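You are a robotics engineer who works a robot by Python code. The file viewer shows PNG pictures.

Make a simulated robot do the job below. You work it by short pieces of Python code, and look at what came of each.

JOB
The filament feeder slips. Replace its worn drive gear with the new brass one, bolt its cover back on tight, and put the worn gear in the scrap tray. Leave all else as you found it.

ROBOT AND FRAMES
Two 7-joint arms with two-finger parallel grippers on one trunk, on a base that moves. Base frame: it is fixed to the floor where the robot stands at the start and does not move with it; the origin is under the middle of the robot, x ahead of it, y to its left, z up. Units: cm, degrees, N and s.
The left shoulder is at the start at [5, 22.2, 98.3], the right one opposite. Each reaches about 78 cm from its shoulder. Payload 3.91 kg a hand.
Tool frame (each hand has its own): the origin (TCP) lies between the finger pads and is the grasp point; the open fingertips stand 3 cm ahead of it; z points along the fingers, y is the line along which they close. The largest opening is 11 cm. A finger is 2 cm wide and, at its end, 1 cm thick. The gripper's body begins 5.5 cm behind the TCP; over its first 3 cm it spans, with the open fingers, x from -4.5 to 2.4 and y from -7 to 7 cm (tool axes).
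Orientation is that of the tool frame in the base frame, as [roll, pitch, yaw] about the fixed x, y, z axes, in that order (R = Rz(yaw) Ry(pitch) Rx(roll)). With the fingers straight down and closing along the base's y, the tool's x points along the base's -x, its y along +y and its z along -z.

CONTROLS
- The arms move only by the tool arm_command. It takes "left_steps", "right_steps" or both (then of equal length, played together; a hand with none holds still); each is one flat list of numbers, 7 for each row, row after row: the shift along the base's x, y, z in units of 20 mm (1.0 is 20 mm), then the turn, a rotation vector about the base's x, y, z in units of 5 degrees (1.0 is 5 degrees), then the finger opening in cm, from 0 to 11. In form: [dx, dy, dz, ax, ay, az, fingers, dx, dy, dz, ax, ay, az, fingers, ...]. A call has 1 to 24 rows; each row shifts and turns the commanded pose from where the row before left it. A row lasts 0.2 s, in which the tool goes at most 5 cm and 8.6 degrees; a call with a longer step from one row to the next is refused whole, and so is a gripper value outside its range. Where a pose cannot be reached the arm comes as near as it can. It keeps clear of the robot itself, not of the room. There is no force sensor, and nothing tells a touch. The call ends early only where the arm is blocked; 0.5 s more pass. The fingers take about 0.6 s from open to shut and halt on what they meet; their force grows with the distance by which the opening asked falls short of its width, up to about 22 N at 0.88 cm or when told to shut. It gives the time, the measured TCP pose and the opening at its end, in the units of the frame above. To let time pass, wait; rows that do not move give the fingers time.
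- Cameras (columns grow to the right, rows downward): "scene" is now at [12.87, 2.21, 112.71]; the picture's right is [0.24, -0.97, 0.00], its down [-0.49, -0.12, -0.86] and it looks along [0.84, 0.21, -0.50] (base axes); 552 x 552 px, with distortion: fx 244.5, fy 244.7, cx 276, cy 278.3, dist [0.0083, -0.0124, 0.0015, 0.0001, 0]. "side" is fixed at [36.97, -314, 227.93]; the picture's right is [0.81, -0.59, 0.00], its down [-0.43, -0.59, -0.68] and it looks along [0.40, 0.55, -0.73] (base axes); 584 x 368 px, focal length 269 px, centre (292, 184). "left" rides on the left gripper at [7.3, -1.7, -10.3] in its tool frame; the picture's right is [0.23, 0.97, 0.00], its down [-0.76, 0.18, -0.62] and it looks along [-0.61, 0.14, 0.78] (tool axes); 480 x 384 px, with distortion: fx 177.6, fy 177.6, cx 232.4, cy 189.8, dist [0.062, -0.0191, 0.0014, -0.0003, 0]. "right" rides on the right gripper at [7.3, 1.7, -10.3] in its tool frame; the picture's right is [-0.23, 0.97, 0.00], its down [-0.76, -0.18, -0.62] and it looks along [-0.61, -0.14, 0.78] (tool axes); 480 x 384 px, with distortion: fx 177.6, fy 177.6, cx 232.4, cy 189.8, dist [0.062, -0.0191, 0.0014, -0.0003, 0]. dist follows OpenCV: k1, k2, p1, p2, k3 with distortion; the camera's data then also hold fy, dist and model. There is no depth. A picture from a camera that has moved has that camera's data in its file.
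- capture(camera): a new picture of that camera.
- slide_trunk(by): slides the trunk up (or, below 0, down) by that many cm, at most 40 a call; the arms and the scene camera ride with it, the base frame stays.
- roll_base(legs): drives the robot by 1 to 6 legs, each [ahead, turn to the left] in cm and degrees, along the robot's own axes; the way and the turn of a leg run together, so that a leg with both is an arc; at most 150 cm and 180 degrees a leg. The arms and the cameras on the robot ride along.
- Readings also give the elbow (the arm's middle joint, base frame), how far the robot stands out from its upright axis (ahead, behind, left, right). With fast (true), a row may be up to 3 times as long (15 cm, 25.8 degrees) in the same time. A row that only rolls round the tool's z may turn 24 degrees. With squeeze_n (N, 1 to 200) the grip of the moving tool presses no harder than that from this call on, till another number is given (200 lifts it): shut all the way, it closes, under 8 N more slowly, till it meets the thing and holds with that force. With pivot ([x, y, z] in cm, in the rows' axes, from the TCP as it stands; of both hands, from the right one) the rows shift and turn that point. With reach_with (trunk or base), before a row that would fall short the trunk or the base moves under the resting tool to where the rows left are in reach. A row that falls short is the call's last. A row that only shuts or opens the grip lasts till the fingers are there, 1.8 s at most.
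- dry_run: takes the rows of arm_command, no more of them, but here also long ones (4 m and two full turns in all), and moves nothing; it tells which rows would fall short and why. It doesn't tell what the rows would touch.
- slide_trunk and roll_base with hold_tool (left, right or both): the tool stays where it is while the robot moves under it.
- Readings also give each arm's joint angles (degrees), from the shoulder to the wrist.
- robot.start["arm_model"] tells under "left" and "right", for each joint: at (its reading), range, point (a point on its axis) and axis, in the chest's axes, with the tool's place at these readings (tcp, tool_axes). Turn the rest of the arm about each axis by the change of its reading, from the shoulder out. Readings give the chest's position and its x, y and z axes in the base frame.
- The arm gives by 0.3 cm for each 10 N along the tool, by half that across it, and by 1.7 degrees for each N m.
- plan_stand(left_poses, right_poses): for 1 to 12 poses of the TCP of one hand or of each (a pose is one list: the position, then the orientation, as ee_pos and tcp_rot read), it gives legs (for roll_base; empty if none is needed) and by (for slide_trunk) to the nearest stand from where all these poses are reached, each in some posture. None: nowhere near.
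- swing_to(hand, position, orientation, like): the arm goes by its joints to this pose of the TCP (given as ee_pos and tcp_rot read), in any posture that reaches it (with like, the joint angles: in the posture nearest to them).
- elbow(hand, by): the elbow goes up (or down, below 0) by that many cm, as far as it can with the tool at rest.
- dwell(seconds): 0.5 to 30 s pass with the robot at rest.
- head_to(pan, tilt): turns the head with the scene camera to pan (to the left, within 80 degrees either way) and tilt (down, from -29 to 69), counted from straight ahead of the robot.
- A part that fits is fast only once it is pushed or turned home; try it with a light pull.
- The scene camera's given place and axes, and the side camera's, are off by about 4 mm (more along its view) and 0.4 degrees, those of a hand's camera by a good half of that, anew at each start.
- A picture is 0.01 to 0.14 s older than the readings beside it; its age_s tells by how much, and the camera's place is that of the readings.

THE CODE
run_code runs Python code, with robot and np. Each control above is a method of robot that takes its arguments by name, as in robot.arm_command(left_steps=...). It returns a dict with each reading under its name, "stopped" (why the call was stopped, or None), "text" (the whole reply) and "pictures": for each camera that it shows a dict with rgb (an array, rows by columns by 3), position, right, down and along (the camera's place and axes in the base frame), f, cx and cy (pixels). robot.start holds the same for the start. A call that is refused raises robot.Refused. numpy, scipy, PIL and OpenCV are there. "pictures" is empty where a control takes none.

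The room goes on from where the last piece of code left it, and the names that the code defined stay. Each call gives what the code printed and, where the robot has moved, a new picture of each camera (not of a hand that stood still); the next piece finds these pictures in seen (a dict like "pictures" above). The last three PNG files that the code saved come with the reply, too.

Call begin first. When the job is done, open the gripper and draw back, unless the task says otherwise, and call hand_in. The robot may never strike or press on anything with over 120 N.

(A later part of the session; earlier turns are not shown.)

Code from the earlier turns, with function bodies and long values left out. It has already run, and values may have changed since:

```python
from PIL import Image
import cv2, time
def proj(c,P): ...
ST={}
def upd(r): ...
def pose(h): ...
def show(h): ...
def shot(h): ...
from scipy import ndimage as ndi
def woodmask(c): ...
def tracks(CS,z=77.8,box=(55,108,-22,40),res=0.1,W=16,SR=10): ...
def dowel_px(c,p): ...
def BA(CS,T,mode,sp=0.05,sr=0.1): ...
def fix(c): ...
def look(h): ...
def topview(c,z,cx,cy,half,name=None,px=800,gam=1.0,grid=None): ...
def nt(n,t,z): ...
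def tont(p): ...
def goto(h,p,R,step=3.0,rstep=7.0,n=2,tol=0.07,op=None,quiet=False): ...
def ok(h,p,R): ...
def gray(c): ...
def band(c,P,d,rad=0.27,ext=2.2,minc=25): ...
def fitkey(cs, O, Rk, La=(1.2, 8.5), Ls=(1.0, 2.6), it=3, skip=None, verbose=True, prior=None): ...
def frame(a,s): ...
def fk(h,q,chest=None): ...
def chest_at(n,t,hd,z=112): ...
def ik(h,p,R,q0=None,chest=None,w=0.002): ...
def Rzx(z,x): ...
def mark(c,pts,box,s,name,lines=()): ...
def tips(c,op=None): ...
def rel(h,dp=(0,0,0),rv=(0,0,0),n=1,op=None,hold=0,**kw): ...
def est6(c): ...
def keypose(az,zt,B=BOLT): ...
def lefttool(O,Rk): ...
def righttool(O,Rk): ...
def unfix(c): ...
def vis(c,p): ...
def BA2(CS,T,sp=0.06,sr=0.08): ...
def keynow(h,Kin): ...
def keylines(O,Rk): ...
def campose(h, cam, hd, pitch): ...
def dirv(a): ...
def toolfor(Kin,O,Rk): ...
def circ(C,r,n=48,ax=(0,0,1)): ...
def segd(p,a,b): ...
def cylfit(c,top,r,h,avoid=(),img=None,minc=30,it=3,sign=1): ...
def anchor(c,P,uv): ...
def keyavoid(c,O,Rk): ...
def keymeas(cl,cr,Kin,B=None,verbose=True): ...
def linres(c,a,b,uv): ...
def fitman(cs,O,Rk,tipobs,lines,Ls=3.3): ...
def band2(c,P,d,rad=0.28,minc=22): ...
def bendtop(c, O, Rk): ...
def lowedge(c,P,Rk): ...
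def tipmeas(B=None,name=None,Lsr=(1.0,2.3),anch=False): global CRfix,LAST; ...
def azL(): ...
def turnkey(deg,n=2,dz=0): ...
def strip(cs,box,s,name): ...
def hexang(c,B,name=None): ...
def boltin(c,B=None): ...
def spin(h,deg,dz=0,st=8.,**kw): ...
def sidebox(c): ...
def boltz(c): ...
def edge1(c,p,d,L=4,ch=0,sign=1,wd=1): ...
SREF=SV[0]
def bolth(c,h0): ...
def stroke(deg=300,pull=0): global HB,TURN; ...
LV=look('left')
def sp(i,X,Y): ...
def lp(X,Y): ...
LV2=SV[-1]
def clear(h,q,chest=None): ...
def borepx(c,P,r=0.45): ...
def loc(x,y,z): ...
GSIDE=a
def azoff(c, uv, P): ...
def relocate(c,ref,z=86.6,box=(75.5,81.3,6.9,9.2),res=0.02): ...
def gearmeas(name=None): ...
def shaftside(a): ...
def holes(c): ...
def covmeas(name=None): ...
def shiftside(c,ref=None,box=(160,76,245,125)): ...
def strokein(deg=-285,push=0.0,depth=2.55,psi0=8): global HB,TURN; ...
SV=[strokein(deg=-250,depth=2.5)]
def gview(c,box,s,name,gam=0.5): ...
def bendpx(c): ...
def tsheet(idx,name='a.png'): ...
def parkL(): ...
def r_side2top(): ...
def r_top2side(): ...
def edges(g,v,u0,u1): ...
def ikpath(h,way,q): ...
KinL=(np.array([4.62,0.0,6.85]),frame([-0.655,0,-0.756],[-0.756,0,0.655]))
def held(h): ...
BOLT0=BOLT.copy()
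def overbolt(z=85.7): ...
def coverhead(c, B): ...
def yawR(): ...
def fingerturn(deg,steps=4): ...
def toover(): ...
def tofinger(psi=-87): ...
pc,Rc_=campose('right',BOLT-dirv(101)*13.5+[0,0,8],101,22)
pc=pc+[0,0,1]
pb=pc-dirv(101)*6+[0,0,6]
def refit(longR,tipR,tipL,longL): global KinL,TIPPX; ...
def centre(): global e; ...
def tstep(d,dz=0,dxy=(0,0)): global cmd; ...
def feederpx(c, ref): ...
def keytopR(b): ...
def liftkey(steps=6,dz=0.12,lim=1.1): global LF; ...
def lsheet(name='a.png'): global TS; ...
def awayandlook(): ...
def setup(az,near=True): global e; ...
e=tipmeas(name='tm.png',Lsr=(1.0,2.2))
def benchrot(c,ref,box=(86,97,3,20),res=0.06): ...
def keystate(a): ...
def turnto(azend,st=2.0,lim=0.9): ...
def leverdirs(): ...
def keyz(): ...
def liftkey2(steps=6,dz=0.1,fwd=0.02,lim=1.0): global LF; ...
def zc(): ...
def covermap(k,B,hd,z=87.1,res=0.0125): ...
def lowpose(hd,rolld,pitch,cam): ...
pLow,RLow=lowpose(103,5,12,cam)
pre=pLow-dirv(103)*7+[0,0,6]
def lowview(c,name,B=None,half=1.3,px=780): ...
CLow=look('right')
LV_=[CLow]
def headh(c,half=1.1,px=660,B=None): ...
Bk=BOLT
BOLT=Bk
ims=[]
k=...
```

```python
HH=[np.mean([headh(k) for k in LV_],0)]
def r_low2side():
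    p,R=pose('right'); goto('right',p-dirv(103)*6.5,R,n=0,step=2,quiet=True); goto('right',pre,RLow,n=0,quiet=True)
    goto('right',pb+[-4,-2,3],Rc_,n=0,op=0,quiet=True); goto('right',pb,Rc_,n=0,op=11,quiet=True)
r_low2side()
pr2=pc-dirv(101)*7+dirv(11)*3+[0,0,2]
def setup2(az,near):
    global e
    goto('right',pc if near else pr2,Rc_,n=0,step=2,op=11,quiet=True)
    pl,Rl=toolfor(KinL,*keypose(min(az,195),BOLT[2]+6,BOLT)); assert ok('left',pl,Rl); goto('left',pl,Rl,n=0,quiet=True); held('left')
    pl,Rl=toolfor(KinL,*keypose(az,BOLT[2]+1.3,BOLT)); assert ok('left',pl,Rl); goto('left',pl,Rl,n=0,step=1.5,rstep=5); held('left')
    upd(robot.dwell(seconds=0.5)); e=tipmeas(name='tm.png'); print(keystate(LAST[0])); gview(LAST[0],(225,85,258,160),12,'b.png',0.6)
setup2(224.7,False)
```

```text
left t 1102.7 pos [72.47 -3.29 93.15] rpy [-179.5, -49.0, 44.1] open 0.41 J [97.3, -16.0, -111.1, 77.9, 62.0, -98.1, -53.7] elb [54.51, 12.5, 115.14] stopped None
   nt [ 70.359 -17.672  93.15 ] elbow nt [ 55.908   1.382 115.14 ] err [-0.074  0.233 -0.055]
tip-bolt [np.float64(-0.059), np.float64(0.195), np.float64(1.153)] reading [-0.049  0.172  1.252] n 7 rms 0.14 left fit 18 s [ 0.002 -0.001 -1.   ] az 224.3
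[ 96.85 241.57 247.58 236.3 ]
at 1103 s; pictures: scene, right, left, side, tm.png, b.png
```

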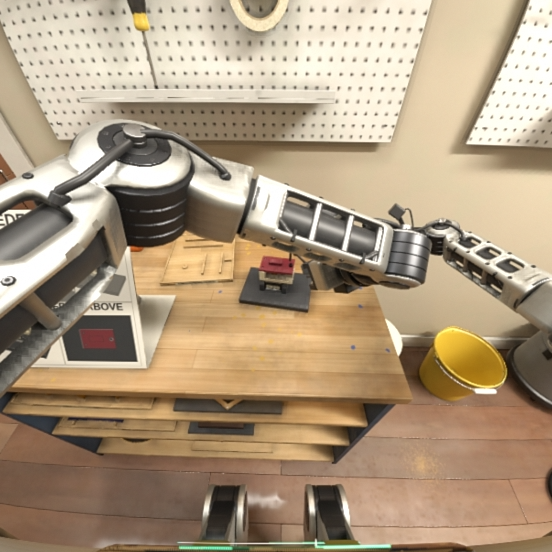

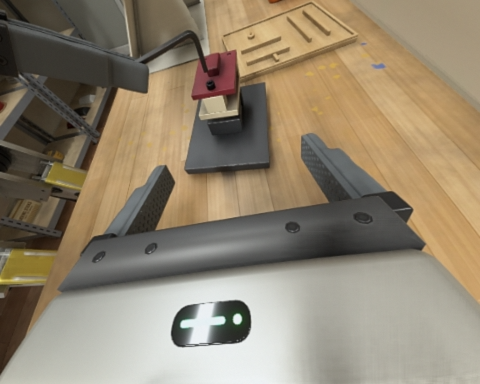

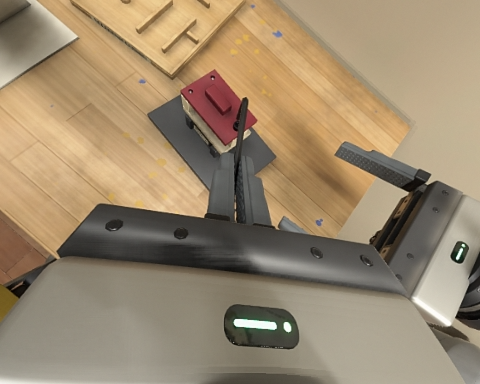

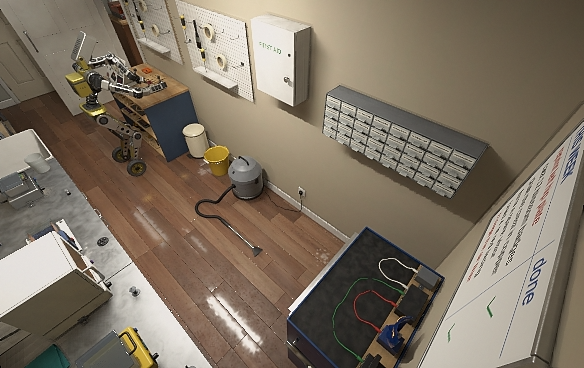

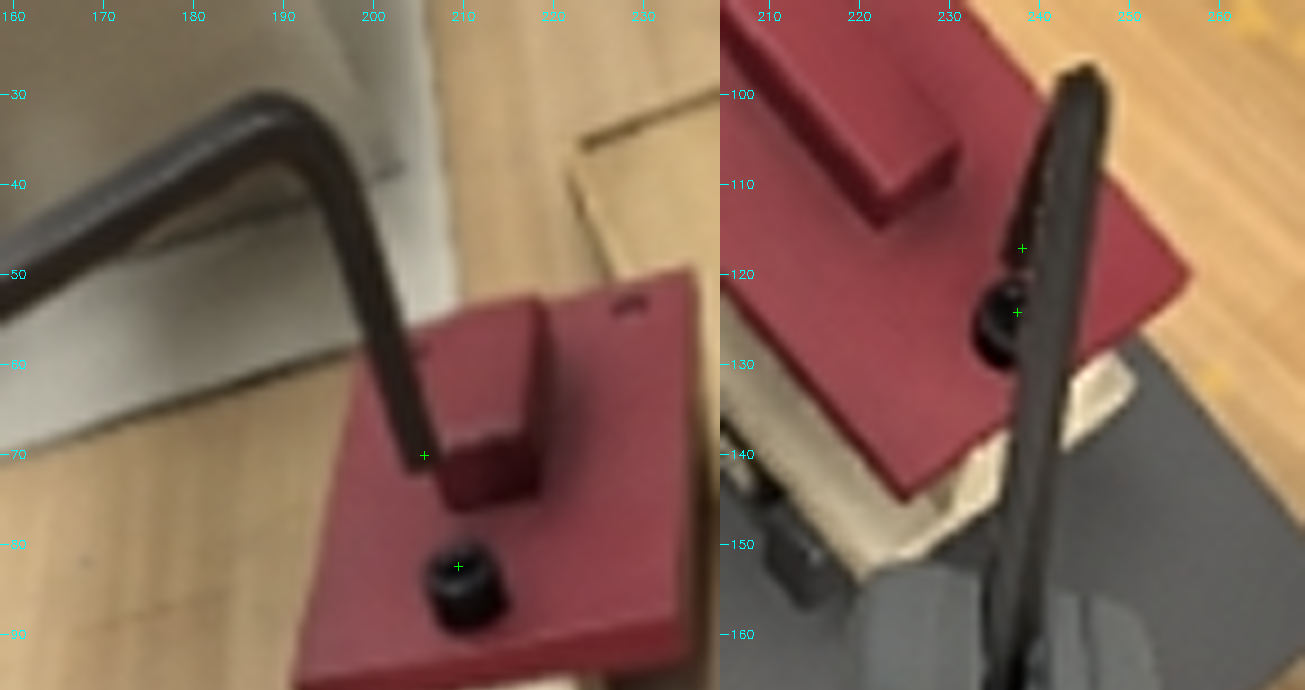

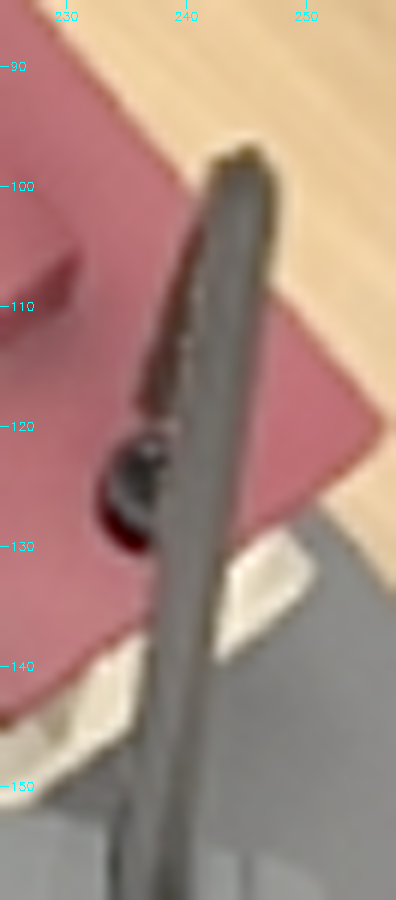

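```python
TIPPX=np.array([237.9,117.4]); e=tipmeas(); centre(); held('left')
assert np.hypot(e[0],e[1])<0.08
rel('left',(-e[0]*.5,-e[1]*.5,-0.34-e[2]),n=3,hold=3); upd(robot.dwell(seconds=0.5))
e=tipmeas(name='tm.png',Lsr=(1.0,2.2)); print(keystate(LAST[0]),keyz()); show('left')
```

```text
tip-bolt [np.float64(-0.067), np.float64(0.22), np.float64(1.142)] reading [-0.049  0.172  1.252] n 7 rms 0.17 left fit 18 s [ 0.002 -0.001 -1.   ] az 224.3
tip-bolt [np.float64(0.04), np.float64(0.171), np.float64(0.353)] reading [0.111 0.213 0.472] n 7 rms 0.13 left fit 18 s [ 0.002 -0.    -1.   ] az 224.4
tip-bolt [np.float64(0.063), np.float64(0.079), np.float64(0.347)] reading [0.131 0.003 0.502] n 7 rms 0.12 left fit 20 s [ 0.002 -0.    -1.   ] az 224.4
tip-bolt [np.float64(-0.002), np.float64(-0.068), np.float64(0.356)] reading [ 0.031 -0.047  0.412] n 7 rms 0.13 left fit 21 s [ 0.002 -0.    -1.   ] az 224.4
tip-bolt [np.float64(-0.089), np.float64(-0.1), np.float64(0.353)] reading [-0.119 -0.237  0.572] n 7 rms 0.11 left fit 21 s [ 0.002 -0.    -1.   ] az 224.4
tip-bolt [np.float64(-0.025), np.float64(0.038), np.float64(0.24)] reading [-0.009 -0.007  0.342] n 7 rms 0.13 left fit 19 s [ 0.002 -0.    -1.   ] az 224.4
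tip-bolt [np.float64(-0.012), np.float64(0.047), np.float64(-0.315)] reading [ 0.027  0.057 -0.064] n 7 rms 0.33 left fit 19 s [ 0.004 -0.    -1.   ] az 224.3
[ 97.45 241.47 247.55 233.45] -0.322
left t 1111.9 pos [72.52 -3.43 91.83] rpy [-179.6, -49.3, 43.9] open 0.41 J [95.5, -16.8, -112.4, 76.8, 60.8, -97.2, -53.1] elb [54.33, 12.2, 114.41] stopped None
at 1112 s; pictures: scene, left, side, tm.png
```

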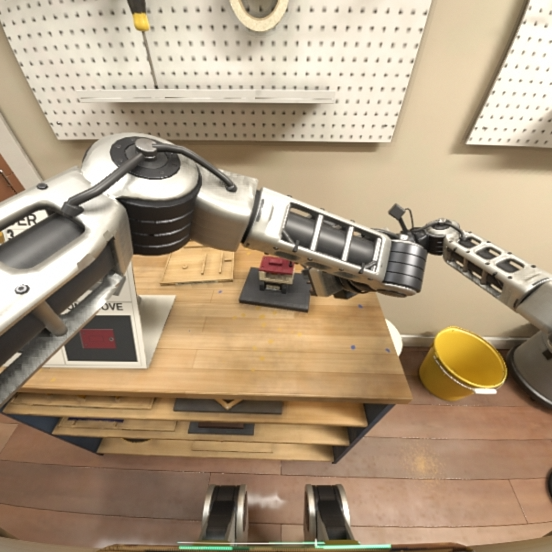

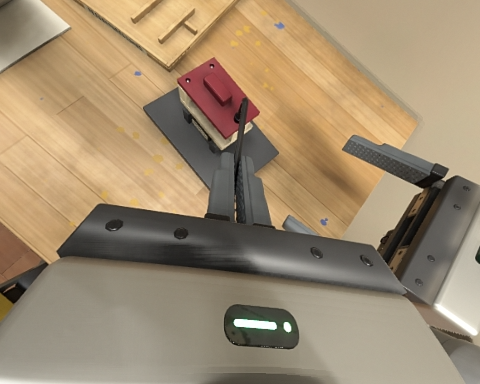

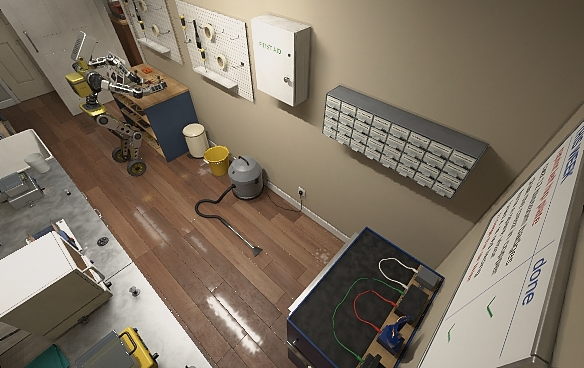

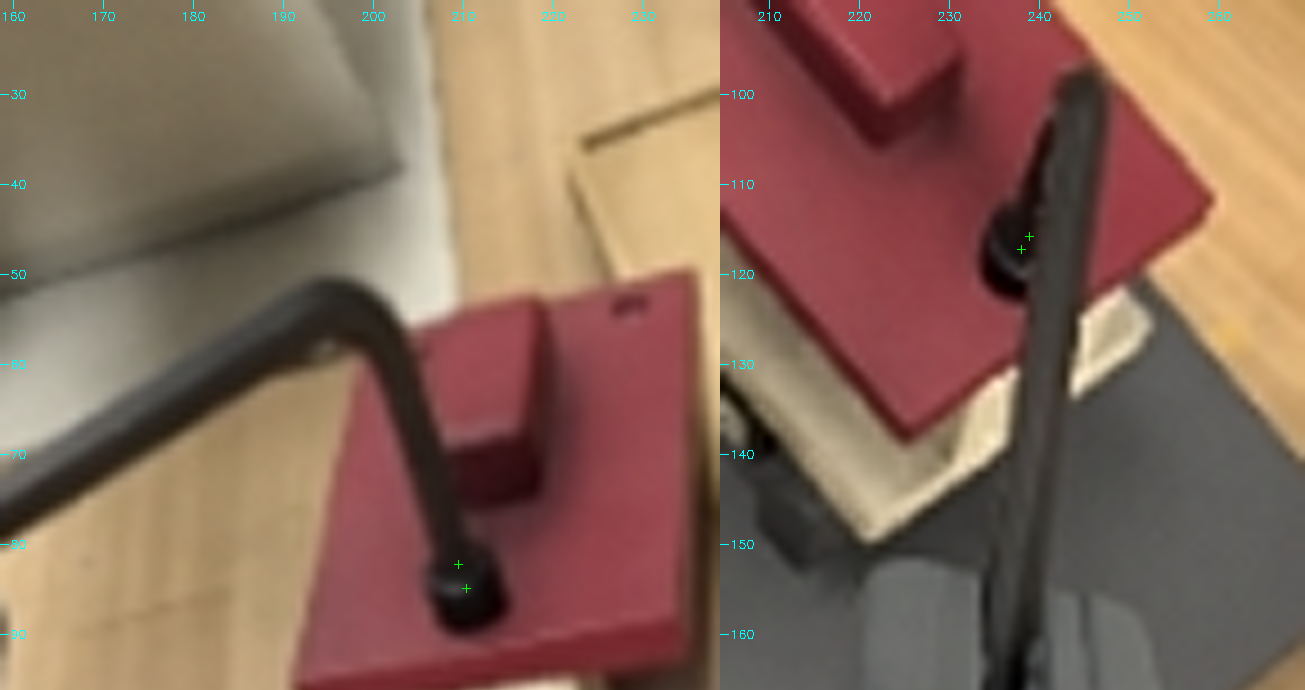

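```python
TS=[]; az0=224.4; cmd=0
tstep(-2,dz=-0.08); tstep(-2); tstep(-2)
while az0+cmd>156:
    tstep(-3)
    lag=[t[1]-az0-t[0] for t in TS[-2:]]
    if lag[-1]>1.1 or min(lag)>0.75: print('load'); break
print([round(float(coverhead(t[2],BOLT)),1) for t in TS]); tsheet(range(len(TS)-6,len(TS)))
```

```text
az 222.4 lag +0.33 tip [-0.09 -0.1  -0.21] open 0.41 top/edges/bolt [ 96.75 241.42 247.55 233.45] None
az 220.4 lag +0.50 tip [ 0.01 -0.12 -0.23] open 0.41 top/edges/bolt [ 96.6  241.57 247.54 233.4 ] None
az 218.4 lag +0.55 tip [ 0.08 -0.03 -0.22] open 0.41 top/edges/bolt [ 96.55 240.95 247.49 233.4 ] None
az 215.4 lag +0.65 tip [ 0.18 -0.19 -0.34] open 0.41 top/edges/bolt [ 96.3  240.83 247.46 233.25] None
az 212.4 lag +0.68 tip [ 0.04  0.   -0.27] open 0.41 top/edges/bolt [ 96.   240.95 247.38 233.3 ] None
az 209.4 lag +0.60 tip [-0.01 -0.07 -0.28] open 0.41 top/edges/bolt [ 96.3  240.87 247.43 233.3 ] None
az 206.4 lag +0.60 tip [-0.01 -0.02 -0.19] open 0.41 top/edges/bolt [ 96.25 240.82 247.35 233.2 ] None
az 203.4 lag +0.80 tip [ 0.1  -0.   -0.23] open 0.41 top/edges/bolt [ 96.3  240.78 247.38 233.2 ] None
az 200.4 lag +0.62 tip [ 0.06 -0.15 -0.21] open 0.41 top/edges/bolt [ 96.3  240.78 247.34 233.25] None
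az 197.4 lag +0.57 tip [-0.02 -0.14 -0.21] open 0.41 top/edges/bolt [ 96.25 240.82 247.34 233.15] None
az 194.4 lag +0.67 tip [ 0.11 -0.17 -0.16] open 0.41 top/edges/bolt [ 96.25 240.78 247.39 233.2 ] None
az 191.4 lag +0.27 tip [ 0.03 -0.19 -0.25] open 0.41 top/edges/bolt [ 96.25 240.73 247.38 233.2 ] None
az 188.4 lag +0.85 tip [ 0.02 -0.11 -0.18] open 0.44 top/edges/bolt [ 96.1  240.28 247.78 232.5 ] None
az 185.4 lag +1.09 tip [-0.21 -0.36 -0.25] open 0.5 top/edges/bolt [ 97.6  239.63 245.45 230.8 ] None
load
[3.4, 3.5, 3.6, 3.3, 3.2, 3.5, 3.2, 3.6, 3.6, 3.5, 3.7, 3.4, 3.2, 2.3]
at 1128 s; pictures: scene, left, side, a.png
```

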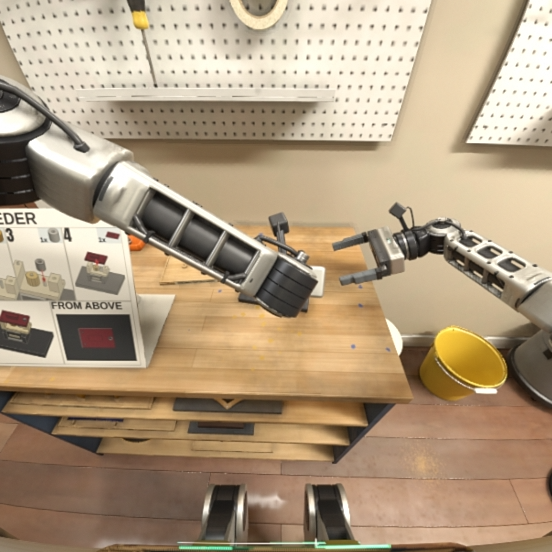

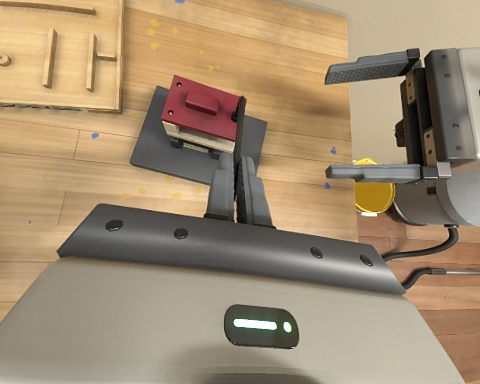

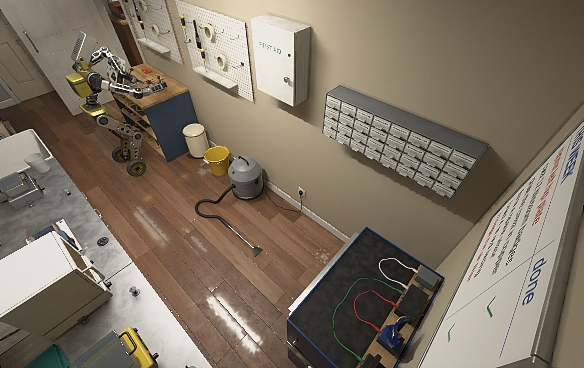

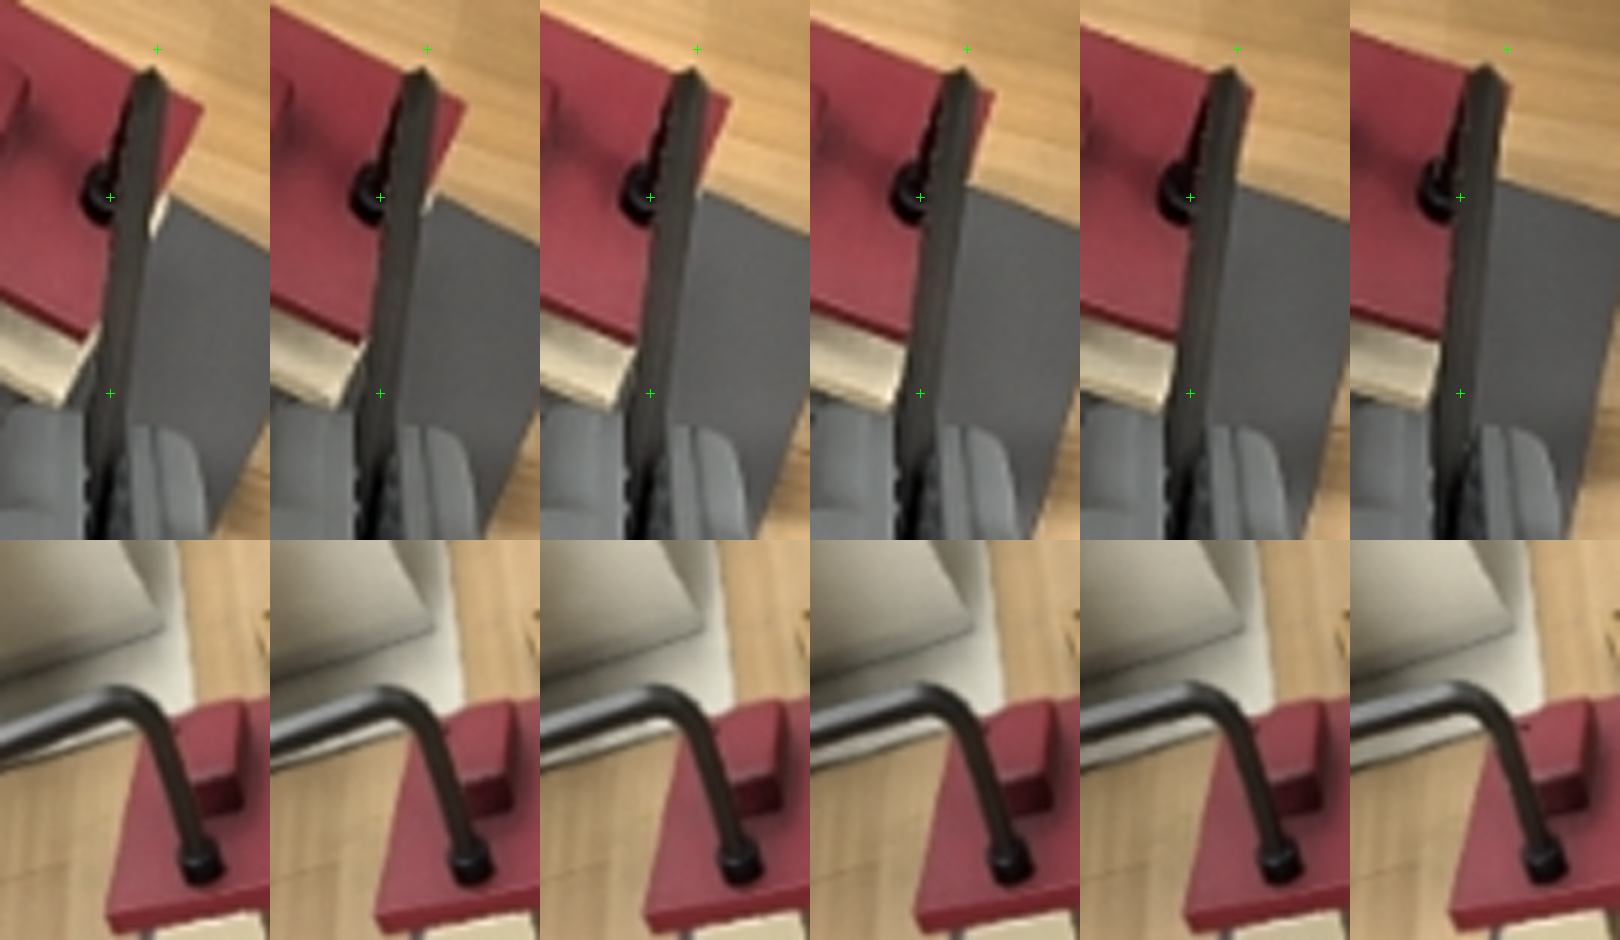

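```python
TS5=list(TS); az0+=0.45; cmd-=0
for i in range(4): tstep(2.5); print('    z',keyz(),'cover %.1f'%coverhead(TS[-1][2],BOLT))
tsheet(range(len(TS)-6,len(TS)))
```

```text
az 188.3 lag +0.05 tip [-0.17 -0.04 -0.32] open 0.43 top/edges/bolt [ 95.95 240.58 248.1  232.75] None
    z -0.324 cover 2.5
az 190.8 lag -0.28 tip [-0.1  -0.04 -0.13] open 0.43 top/edges/bolt [ 96.45 241.85 247.6  233.5 ] None
    z -0.313 cover 2.3
az 193.3 lag +0.05 tip [-0.18  0.03 -0.18] open 0.43 top/edges/bolt [ 96.45 241.85 247.65 233.6 ] None
    z -0.322 cover 2.7
az 195.8 lag -0.07 tip [-0.23  0.03 -0.1 ] open 0.43 top/edges/bolt [ 96.45 241.8  247.71 233.6 ] None
    z -0.299 cover 2.5
at 1132 s; pictures: scene, left, side, a.png
```

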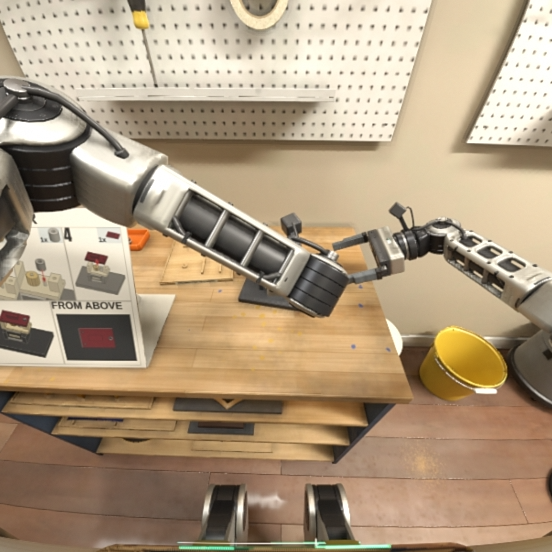

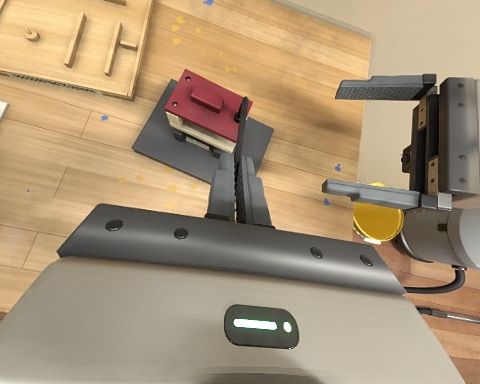

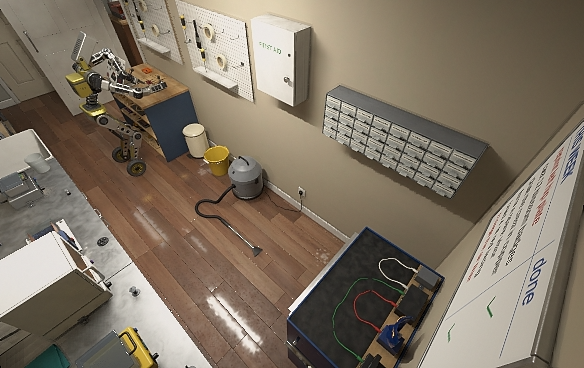

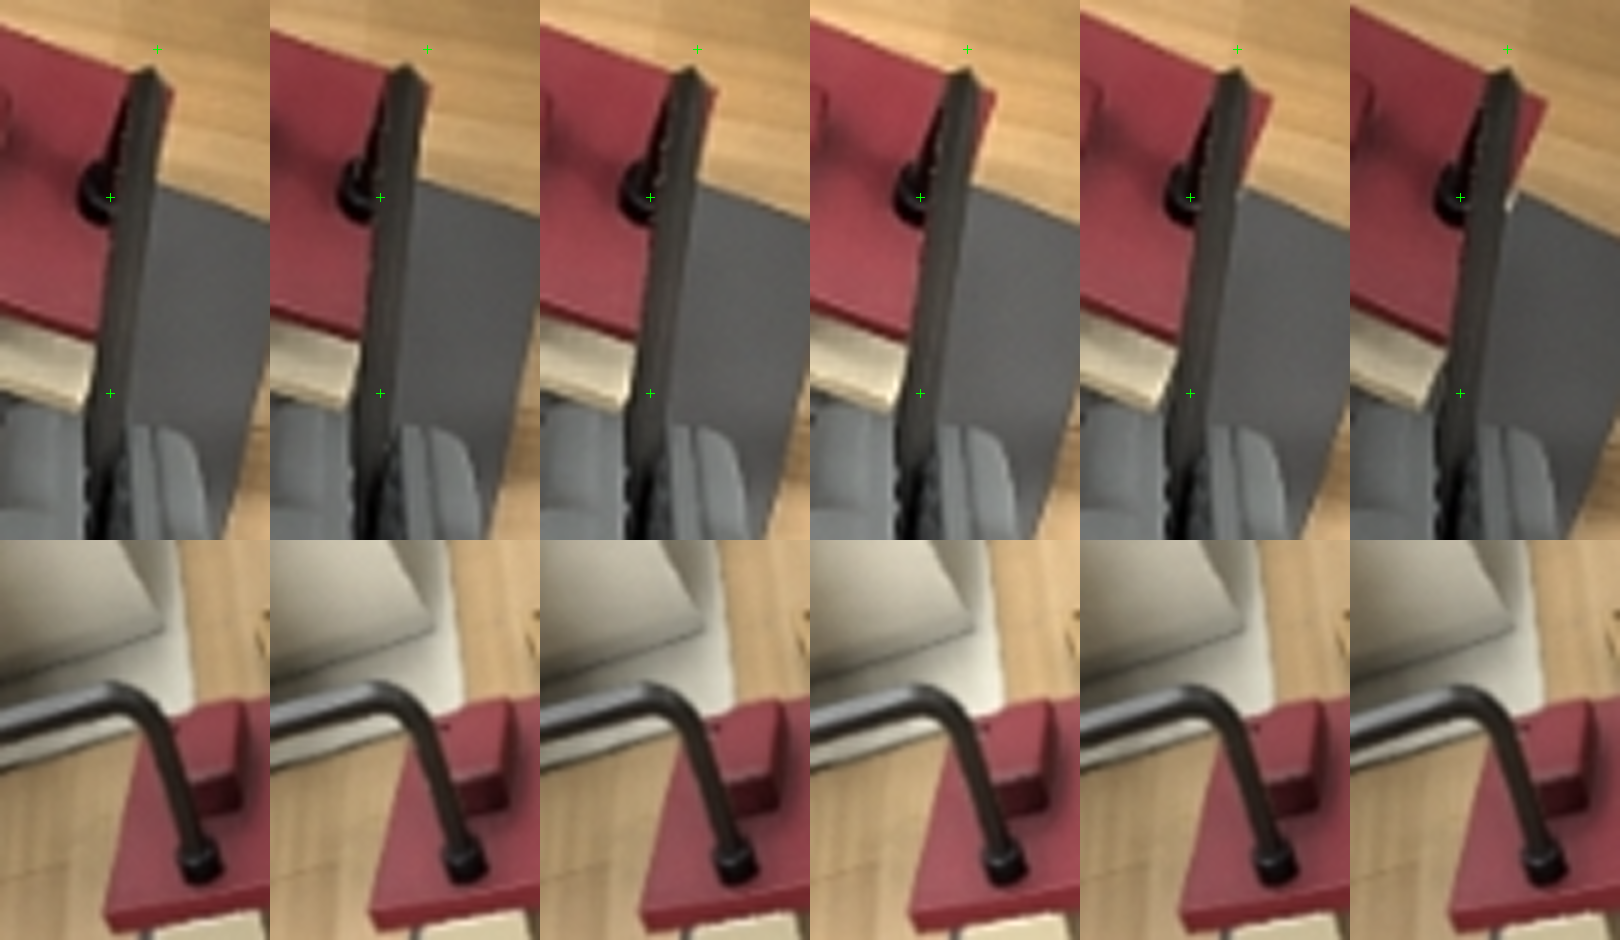

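```python
for d in (-2.5,-2.5,-2,-1.5,-1.5):
    tstep(d); print('    cover %.1f'%coverhead(TS[-1][2],BOLT))
    if ST['left_opening']>0.48: break
tsheet(range(len(TS)-5,len(TS)))
```

```text
az 193.3 lag -0.25 tip [-0.14 -0.01 -0.22] open 0.43 top/edges/bolt [ 96.45 241.85 247.79 233.65] None
    cover 2.7
az 190.8 lag +0.25 tip [-0.09 -0.01 -0.23] open 0.43 top/edges/bolt [ 96.35 241.02 247.51 233.4 ] None
    cover 2.5
az 188.8 lag +0.45 tip [-0.25 -0.11 -0.22] open 0.43 top/edges/bolt [ 96.25 240.57 247.18 232.75] None
    cover 2.2
az 187.3 lag +0.65 tip [-0.08 -0.2  -0.26] open 0.48 top/edges/bolt [ 96.4  240.75 247.46 232.45] None
    cover 2.4
az 185.8 lag +0.82 tip [-0.06 -0.34 -0.25] open 0.51 top/edges/bolt [ 97.75 239.5  245.64 231.4 ] None
    cover 2.3
at 1138 s; pictures: scene, left, side, a.png
```

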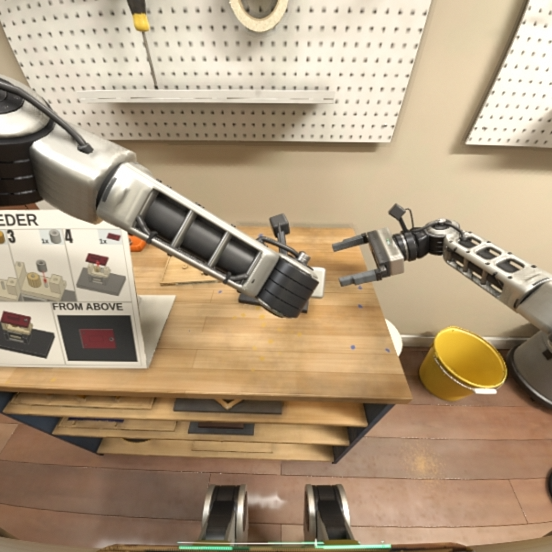

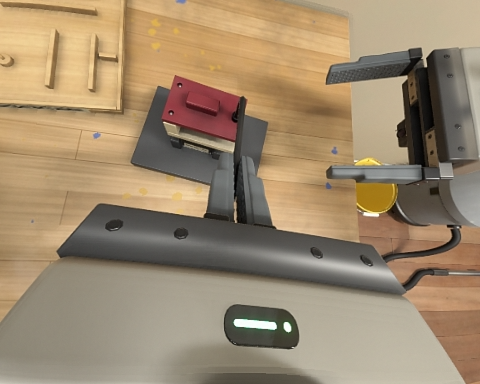

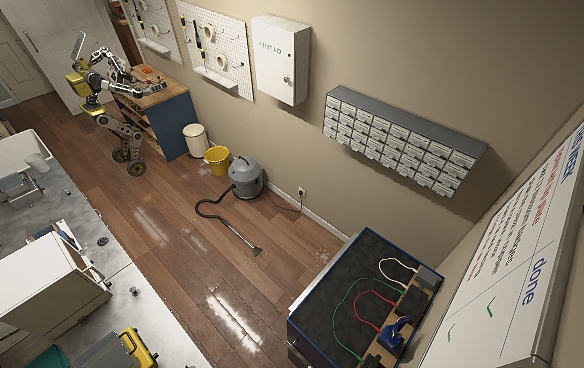

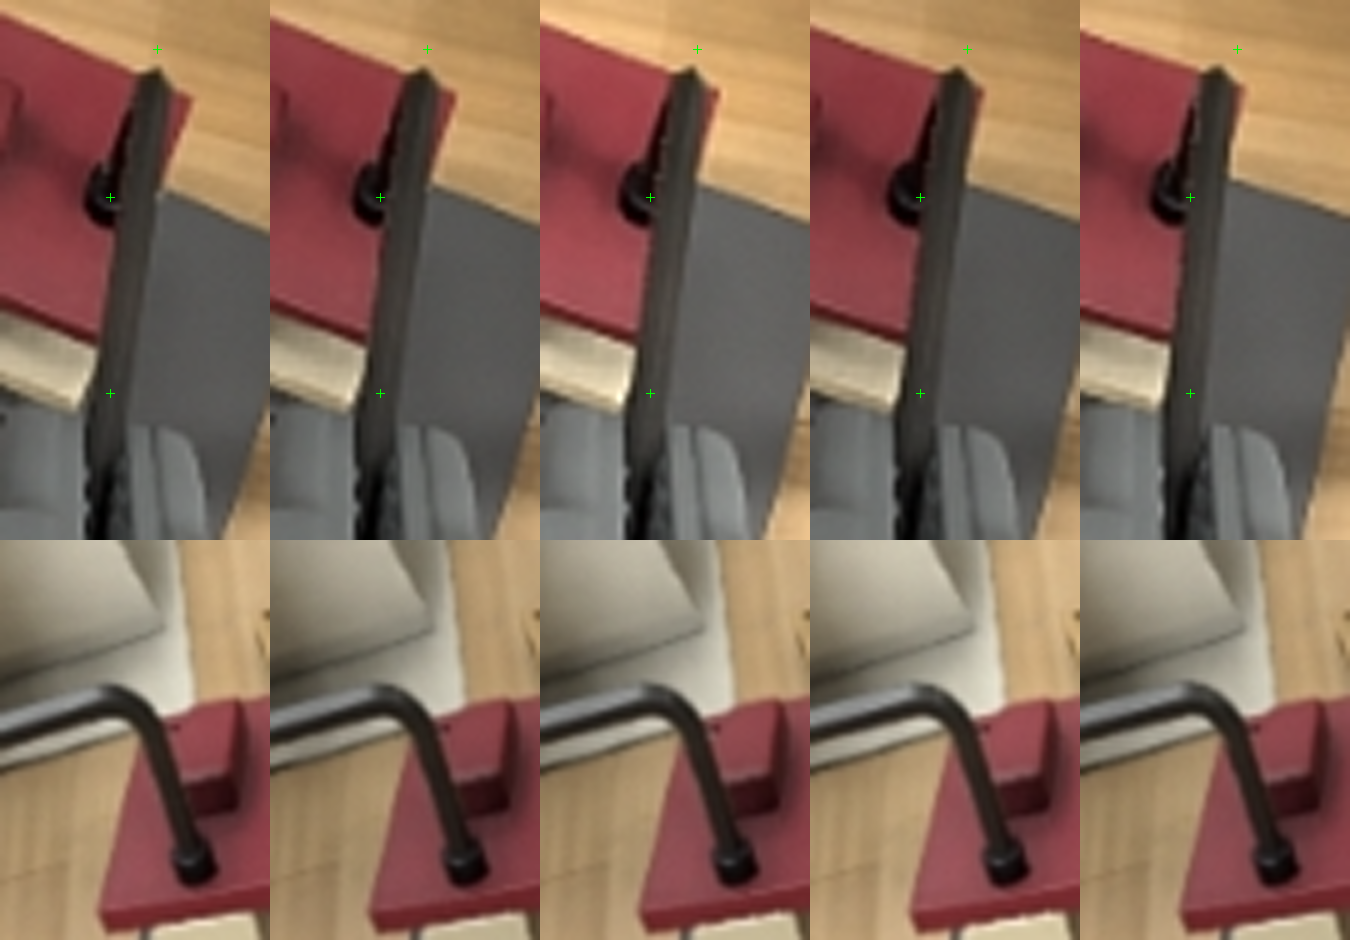

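```python
for i in range(4): tstep(2.75)
for i in range(2): rel('left',(0,0,0.11),n=1,hold=3); print(pose('left')[0][2],zc())
okk=liftkey2(steps=8,dz=0.1,fwd=0,lim=0.8); print(okk); lsheet('b.png')
```

```text
az 188.6 lag +0.15 tip [-0.06 -0.15 -0.23] open 0.4 top/edges/bolt [ 96.55 240.57 248.13 232.65] None
az 191.3 lag -0.08 tip [-0.09 -0.07 -0.18] open 0.4 top/edges/bolt [ 96.6  241.05 247.51 233.3 ] None
az 194.1 lag +0.23 tip [-0.02  0.01 -0.14] open 0.4 top/edges/bolt [ 96.6  240.87 247.53 232.55] None
az 196.8 lag +0.03 tip [-0.05 -0.14 -0.14] open 0.4 top/edges/bolt [ 96.6  240.97 247.59 232.55] None
91.9 (np.float64(-0.335), array([ 97.  , 240.87, 247.54, 232.5 ]))
91.95 (np.float64(-0.303), array([ 97.4 , 240.83, 247.58, 232.55]))
start [ 97.4  240.85 247.59 232.5 ] -0.271
lift 0.10 hand z 92.09 [ 98.4  240.33 247.21 233.  ] tip z -0.255 0.4
key lags: stop
False
at 1145 s; pictures: scene, left, side, b.png
```

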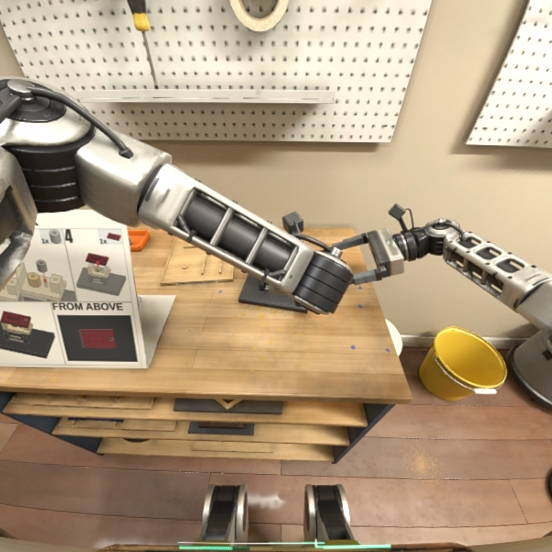

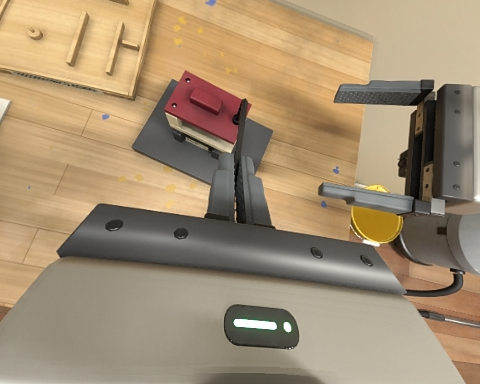

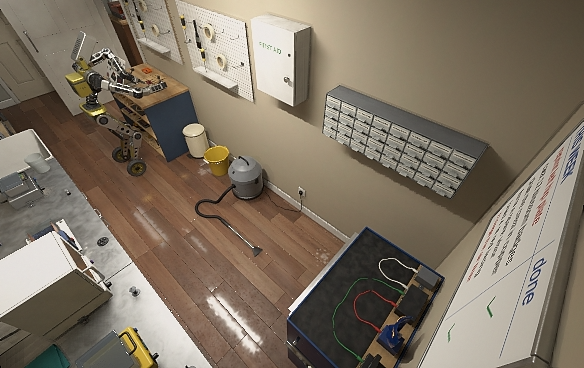

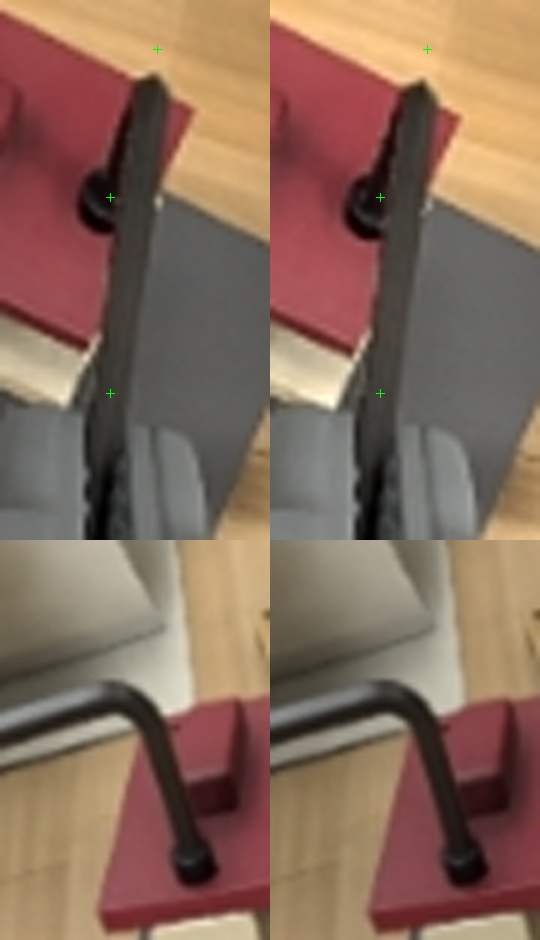

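```python
f,r=leverdirs(); rel('left',-r*0.08+[0,0,-0.15],n=1,hold=3); print(zc())
for i in range(5):
    rel('left',[0,0,-0.1],n=1,hold=3); z,ks=zc(); print(pose('left')[0][2],z,ks)
    if ks[0]<96.9: break
tstep(2.2)
for i in range(3):
    ks=keystate(look('left')); d=(ks[3]-233.5)/8.5
    if abs(d)<0.035: break
    f,r=leverdirs(); rel('left',r*d,n=1,hold=3); print('side',d,zc())
okk=liftkey2(steps=10,dz=0.1,fwd=0,lim=0.8); print(okk); lsheet('b.png')
```

```text
(np.float64(-0.326), array([ 98.45, 240.43, 247.11, 232.7 ]))
91.94 -0.371 [ 98.45 240.4  247.33 232.55]
91.91 -0.372 [ 98.45 240.42 247.28 232.55]
91.82 -0.338 [ 97.75 240.83 247.48 232.55]
91.68 -0.356 [ 97.4  240.82 247.51 232.5 ]
91.53 -0.319 [ 95.95 241.82 247.79 232.75]
az 199.0 lag +0.00 tip [-0.07  0.04 -0.41] open 0.4 top/edges/bolt [ 95.55 241.75 248.2  233.05] None
side -0.052941176470586895 (np.float64(-0.321), array([ 95.55, 241.62, 248.19, 233.05]))
side -0.058823529411764705 (np.float64(-0.308), array([ 95.55, 241.9 , 248.36, 233.25]))
start [ 95.55 241.92 248.33 233.25] -0.352
lift 0.10 hand z 91.54 [ 95.55 241.98 248.4  233.35] tip z -0.348 0.4
lift 0.20 hand z 91.53 [ 95.6  242.2  248.4  233.45] tip z -0.352 0.4
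lift 0.30 hand z 91.59 [ 95.8  242.22 248.4  234.05] tip z -0.322 0.4
lift 0.40 hand z 91.63 [ 95.95 242.23 248.39 234.35] tip z -0.316 0.4
lift 0.50 hand z 91.75 [ 96.55 242.12 248.09 234.45] tip z -0.25 0.39
key lags: stop
False
at 1158 s; pictures: scene, side, b.png
```

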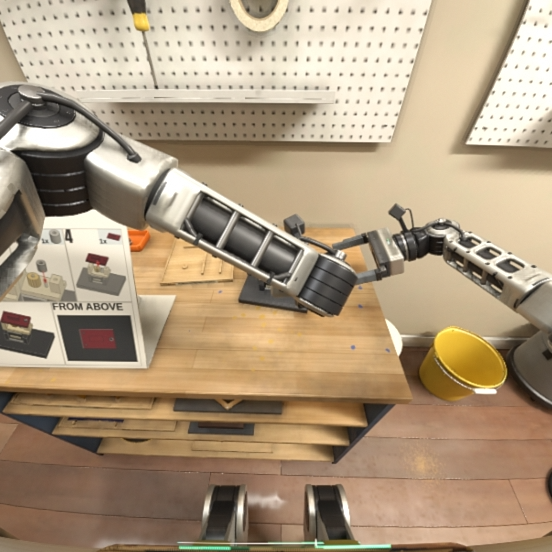

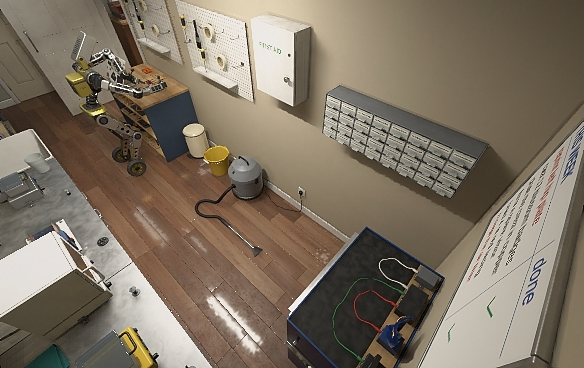

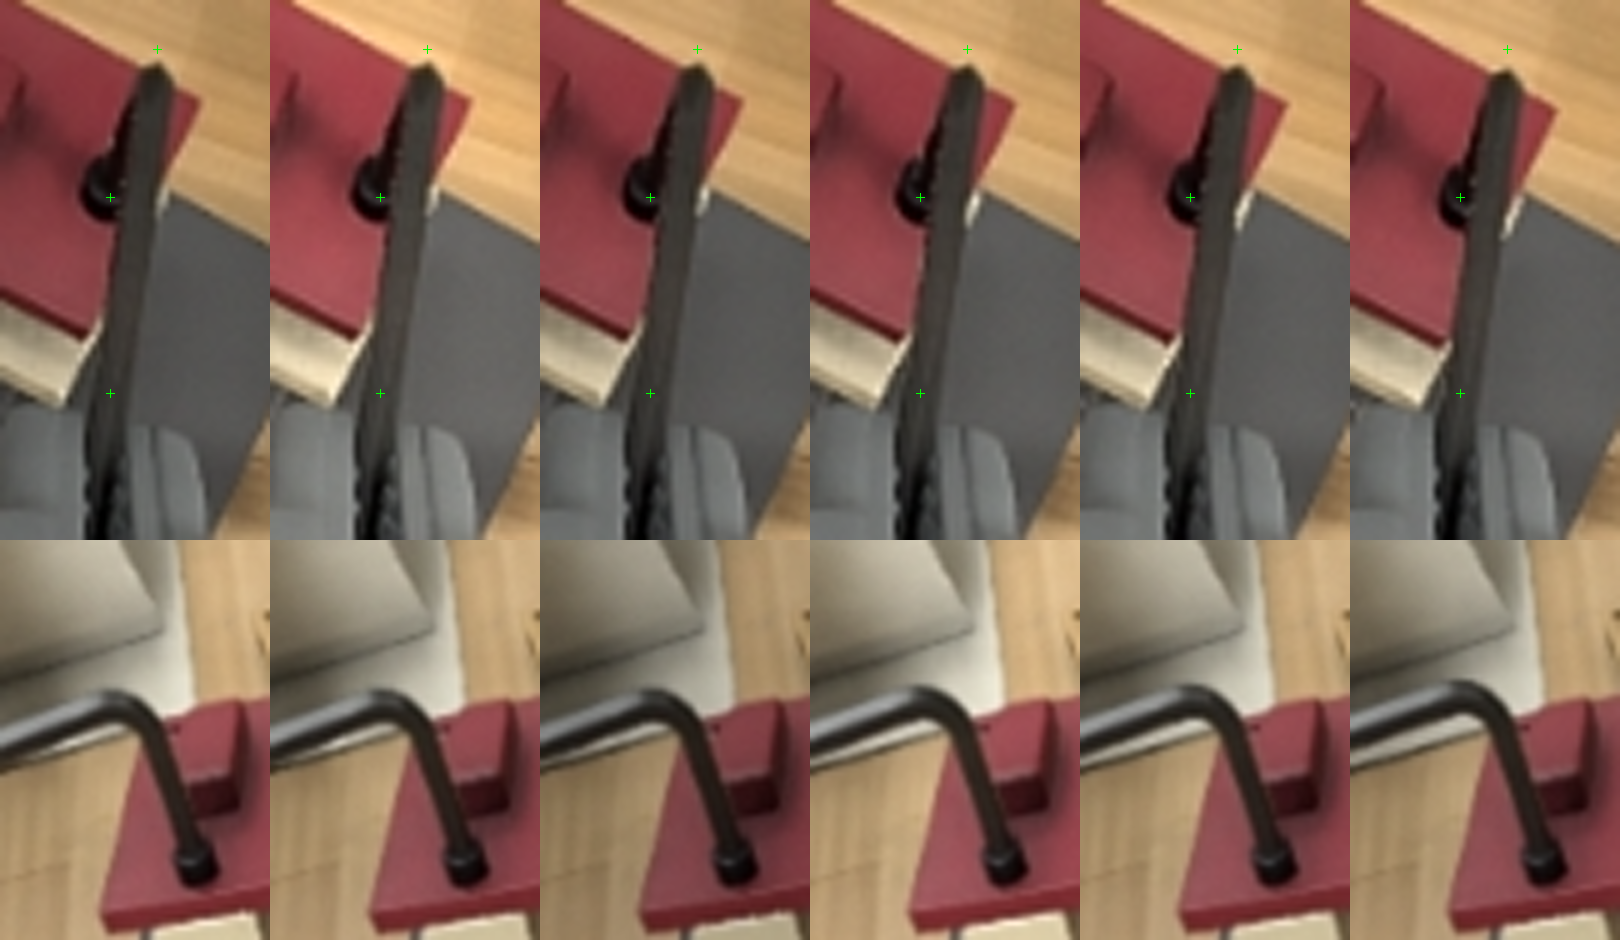

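```python
f,r=leverdirs(); tstep(-1.5,dxy=(r*0.06)[:2]); print(zc())
okk=liftkey2(steps=8,dz=0.08,fwd=0,lim=0.8); print(okk); lsheet('b.png')
```

```text
az 197.5 lag +0.05 tip [-0.11  0.07 -0.17] open 0.4 top/edges/bolt [ 96.55 241.92 247.63 234.1 ] None
(np.float64(-0.193), array([ 96.6 , 241.9 , 247.63, 234.1 ]))
start [ 96.55 241.92 247.63 234.1 ] -0.195
lift 0.08 hand z 91.89 [ 96.7  241.63 247.59 233.45] tip z -0.19 0.4
lift 0.16 hand z 91.94 [ 96.75 242.12 247.59 233.5 ] tip z -0.147 0.4
lift 0.24 hand z 92.1 [ 96.85 242.27 247.61 233.6 ] tip z -0.085 0.4
lift 0.32 hand z 92.17 [ 97.05 242.03 247.59 234.05] tip z 0.109 0.4
lift 0.40 hand z 92.17 [ 97.2  241.82 247.6  236.5 ] tip z 0.218 0.4
lift 0.48 hand z 92.3 [ 97.3  241.8  247.59 236.5 ] tip z 0.37 0.4
True
at 1164 s; pictures: scene, left, side, b.png
```

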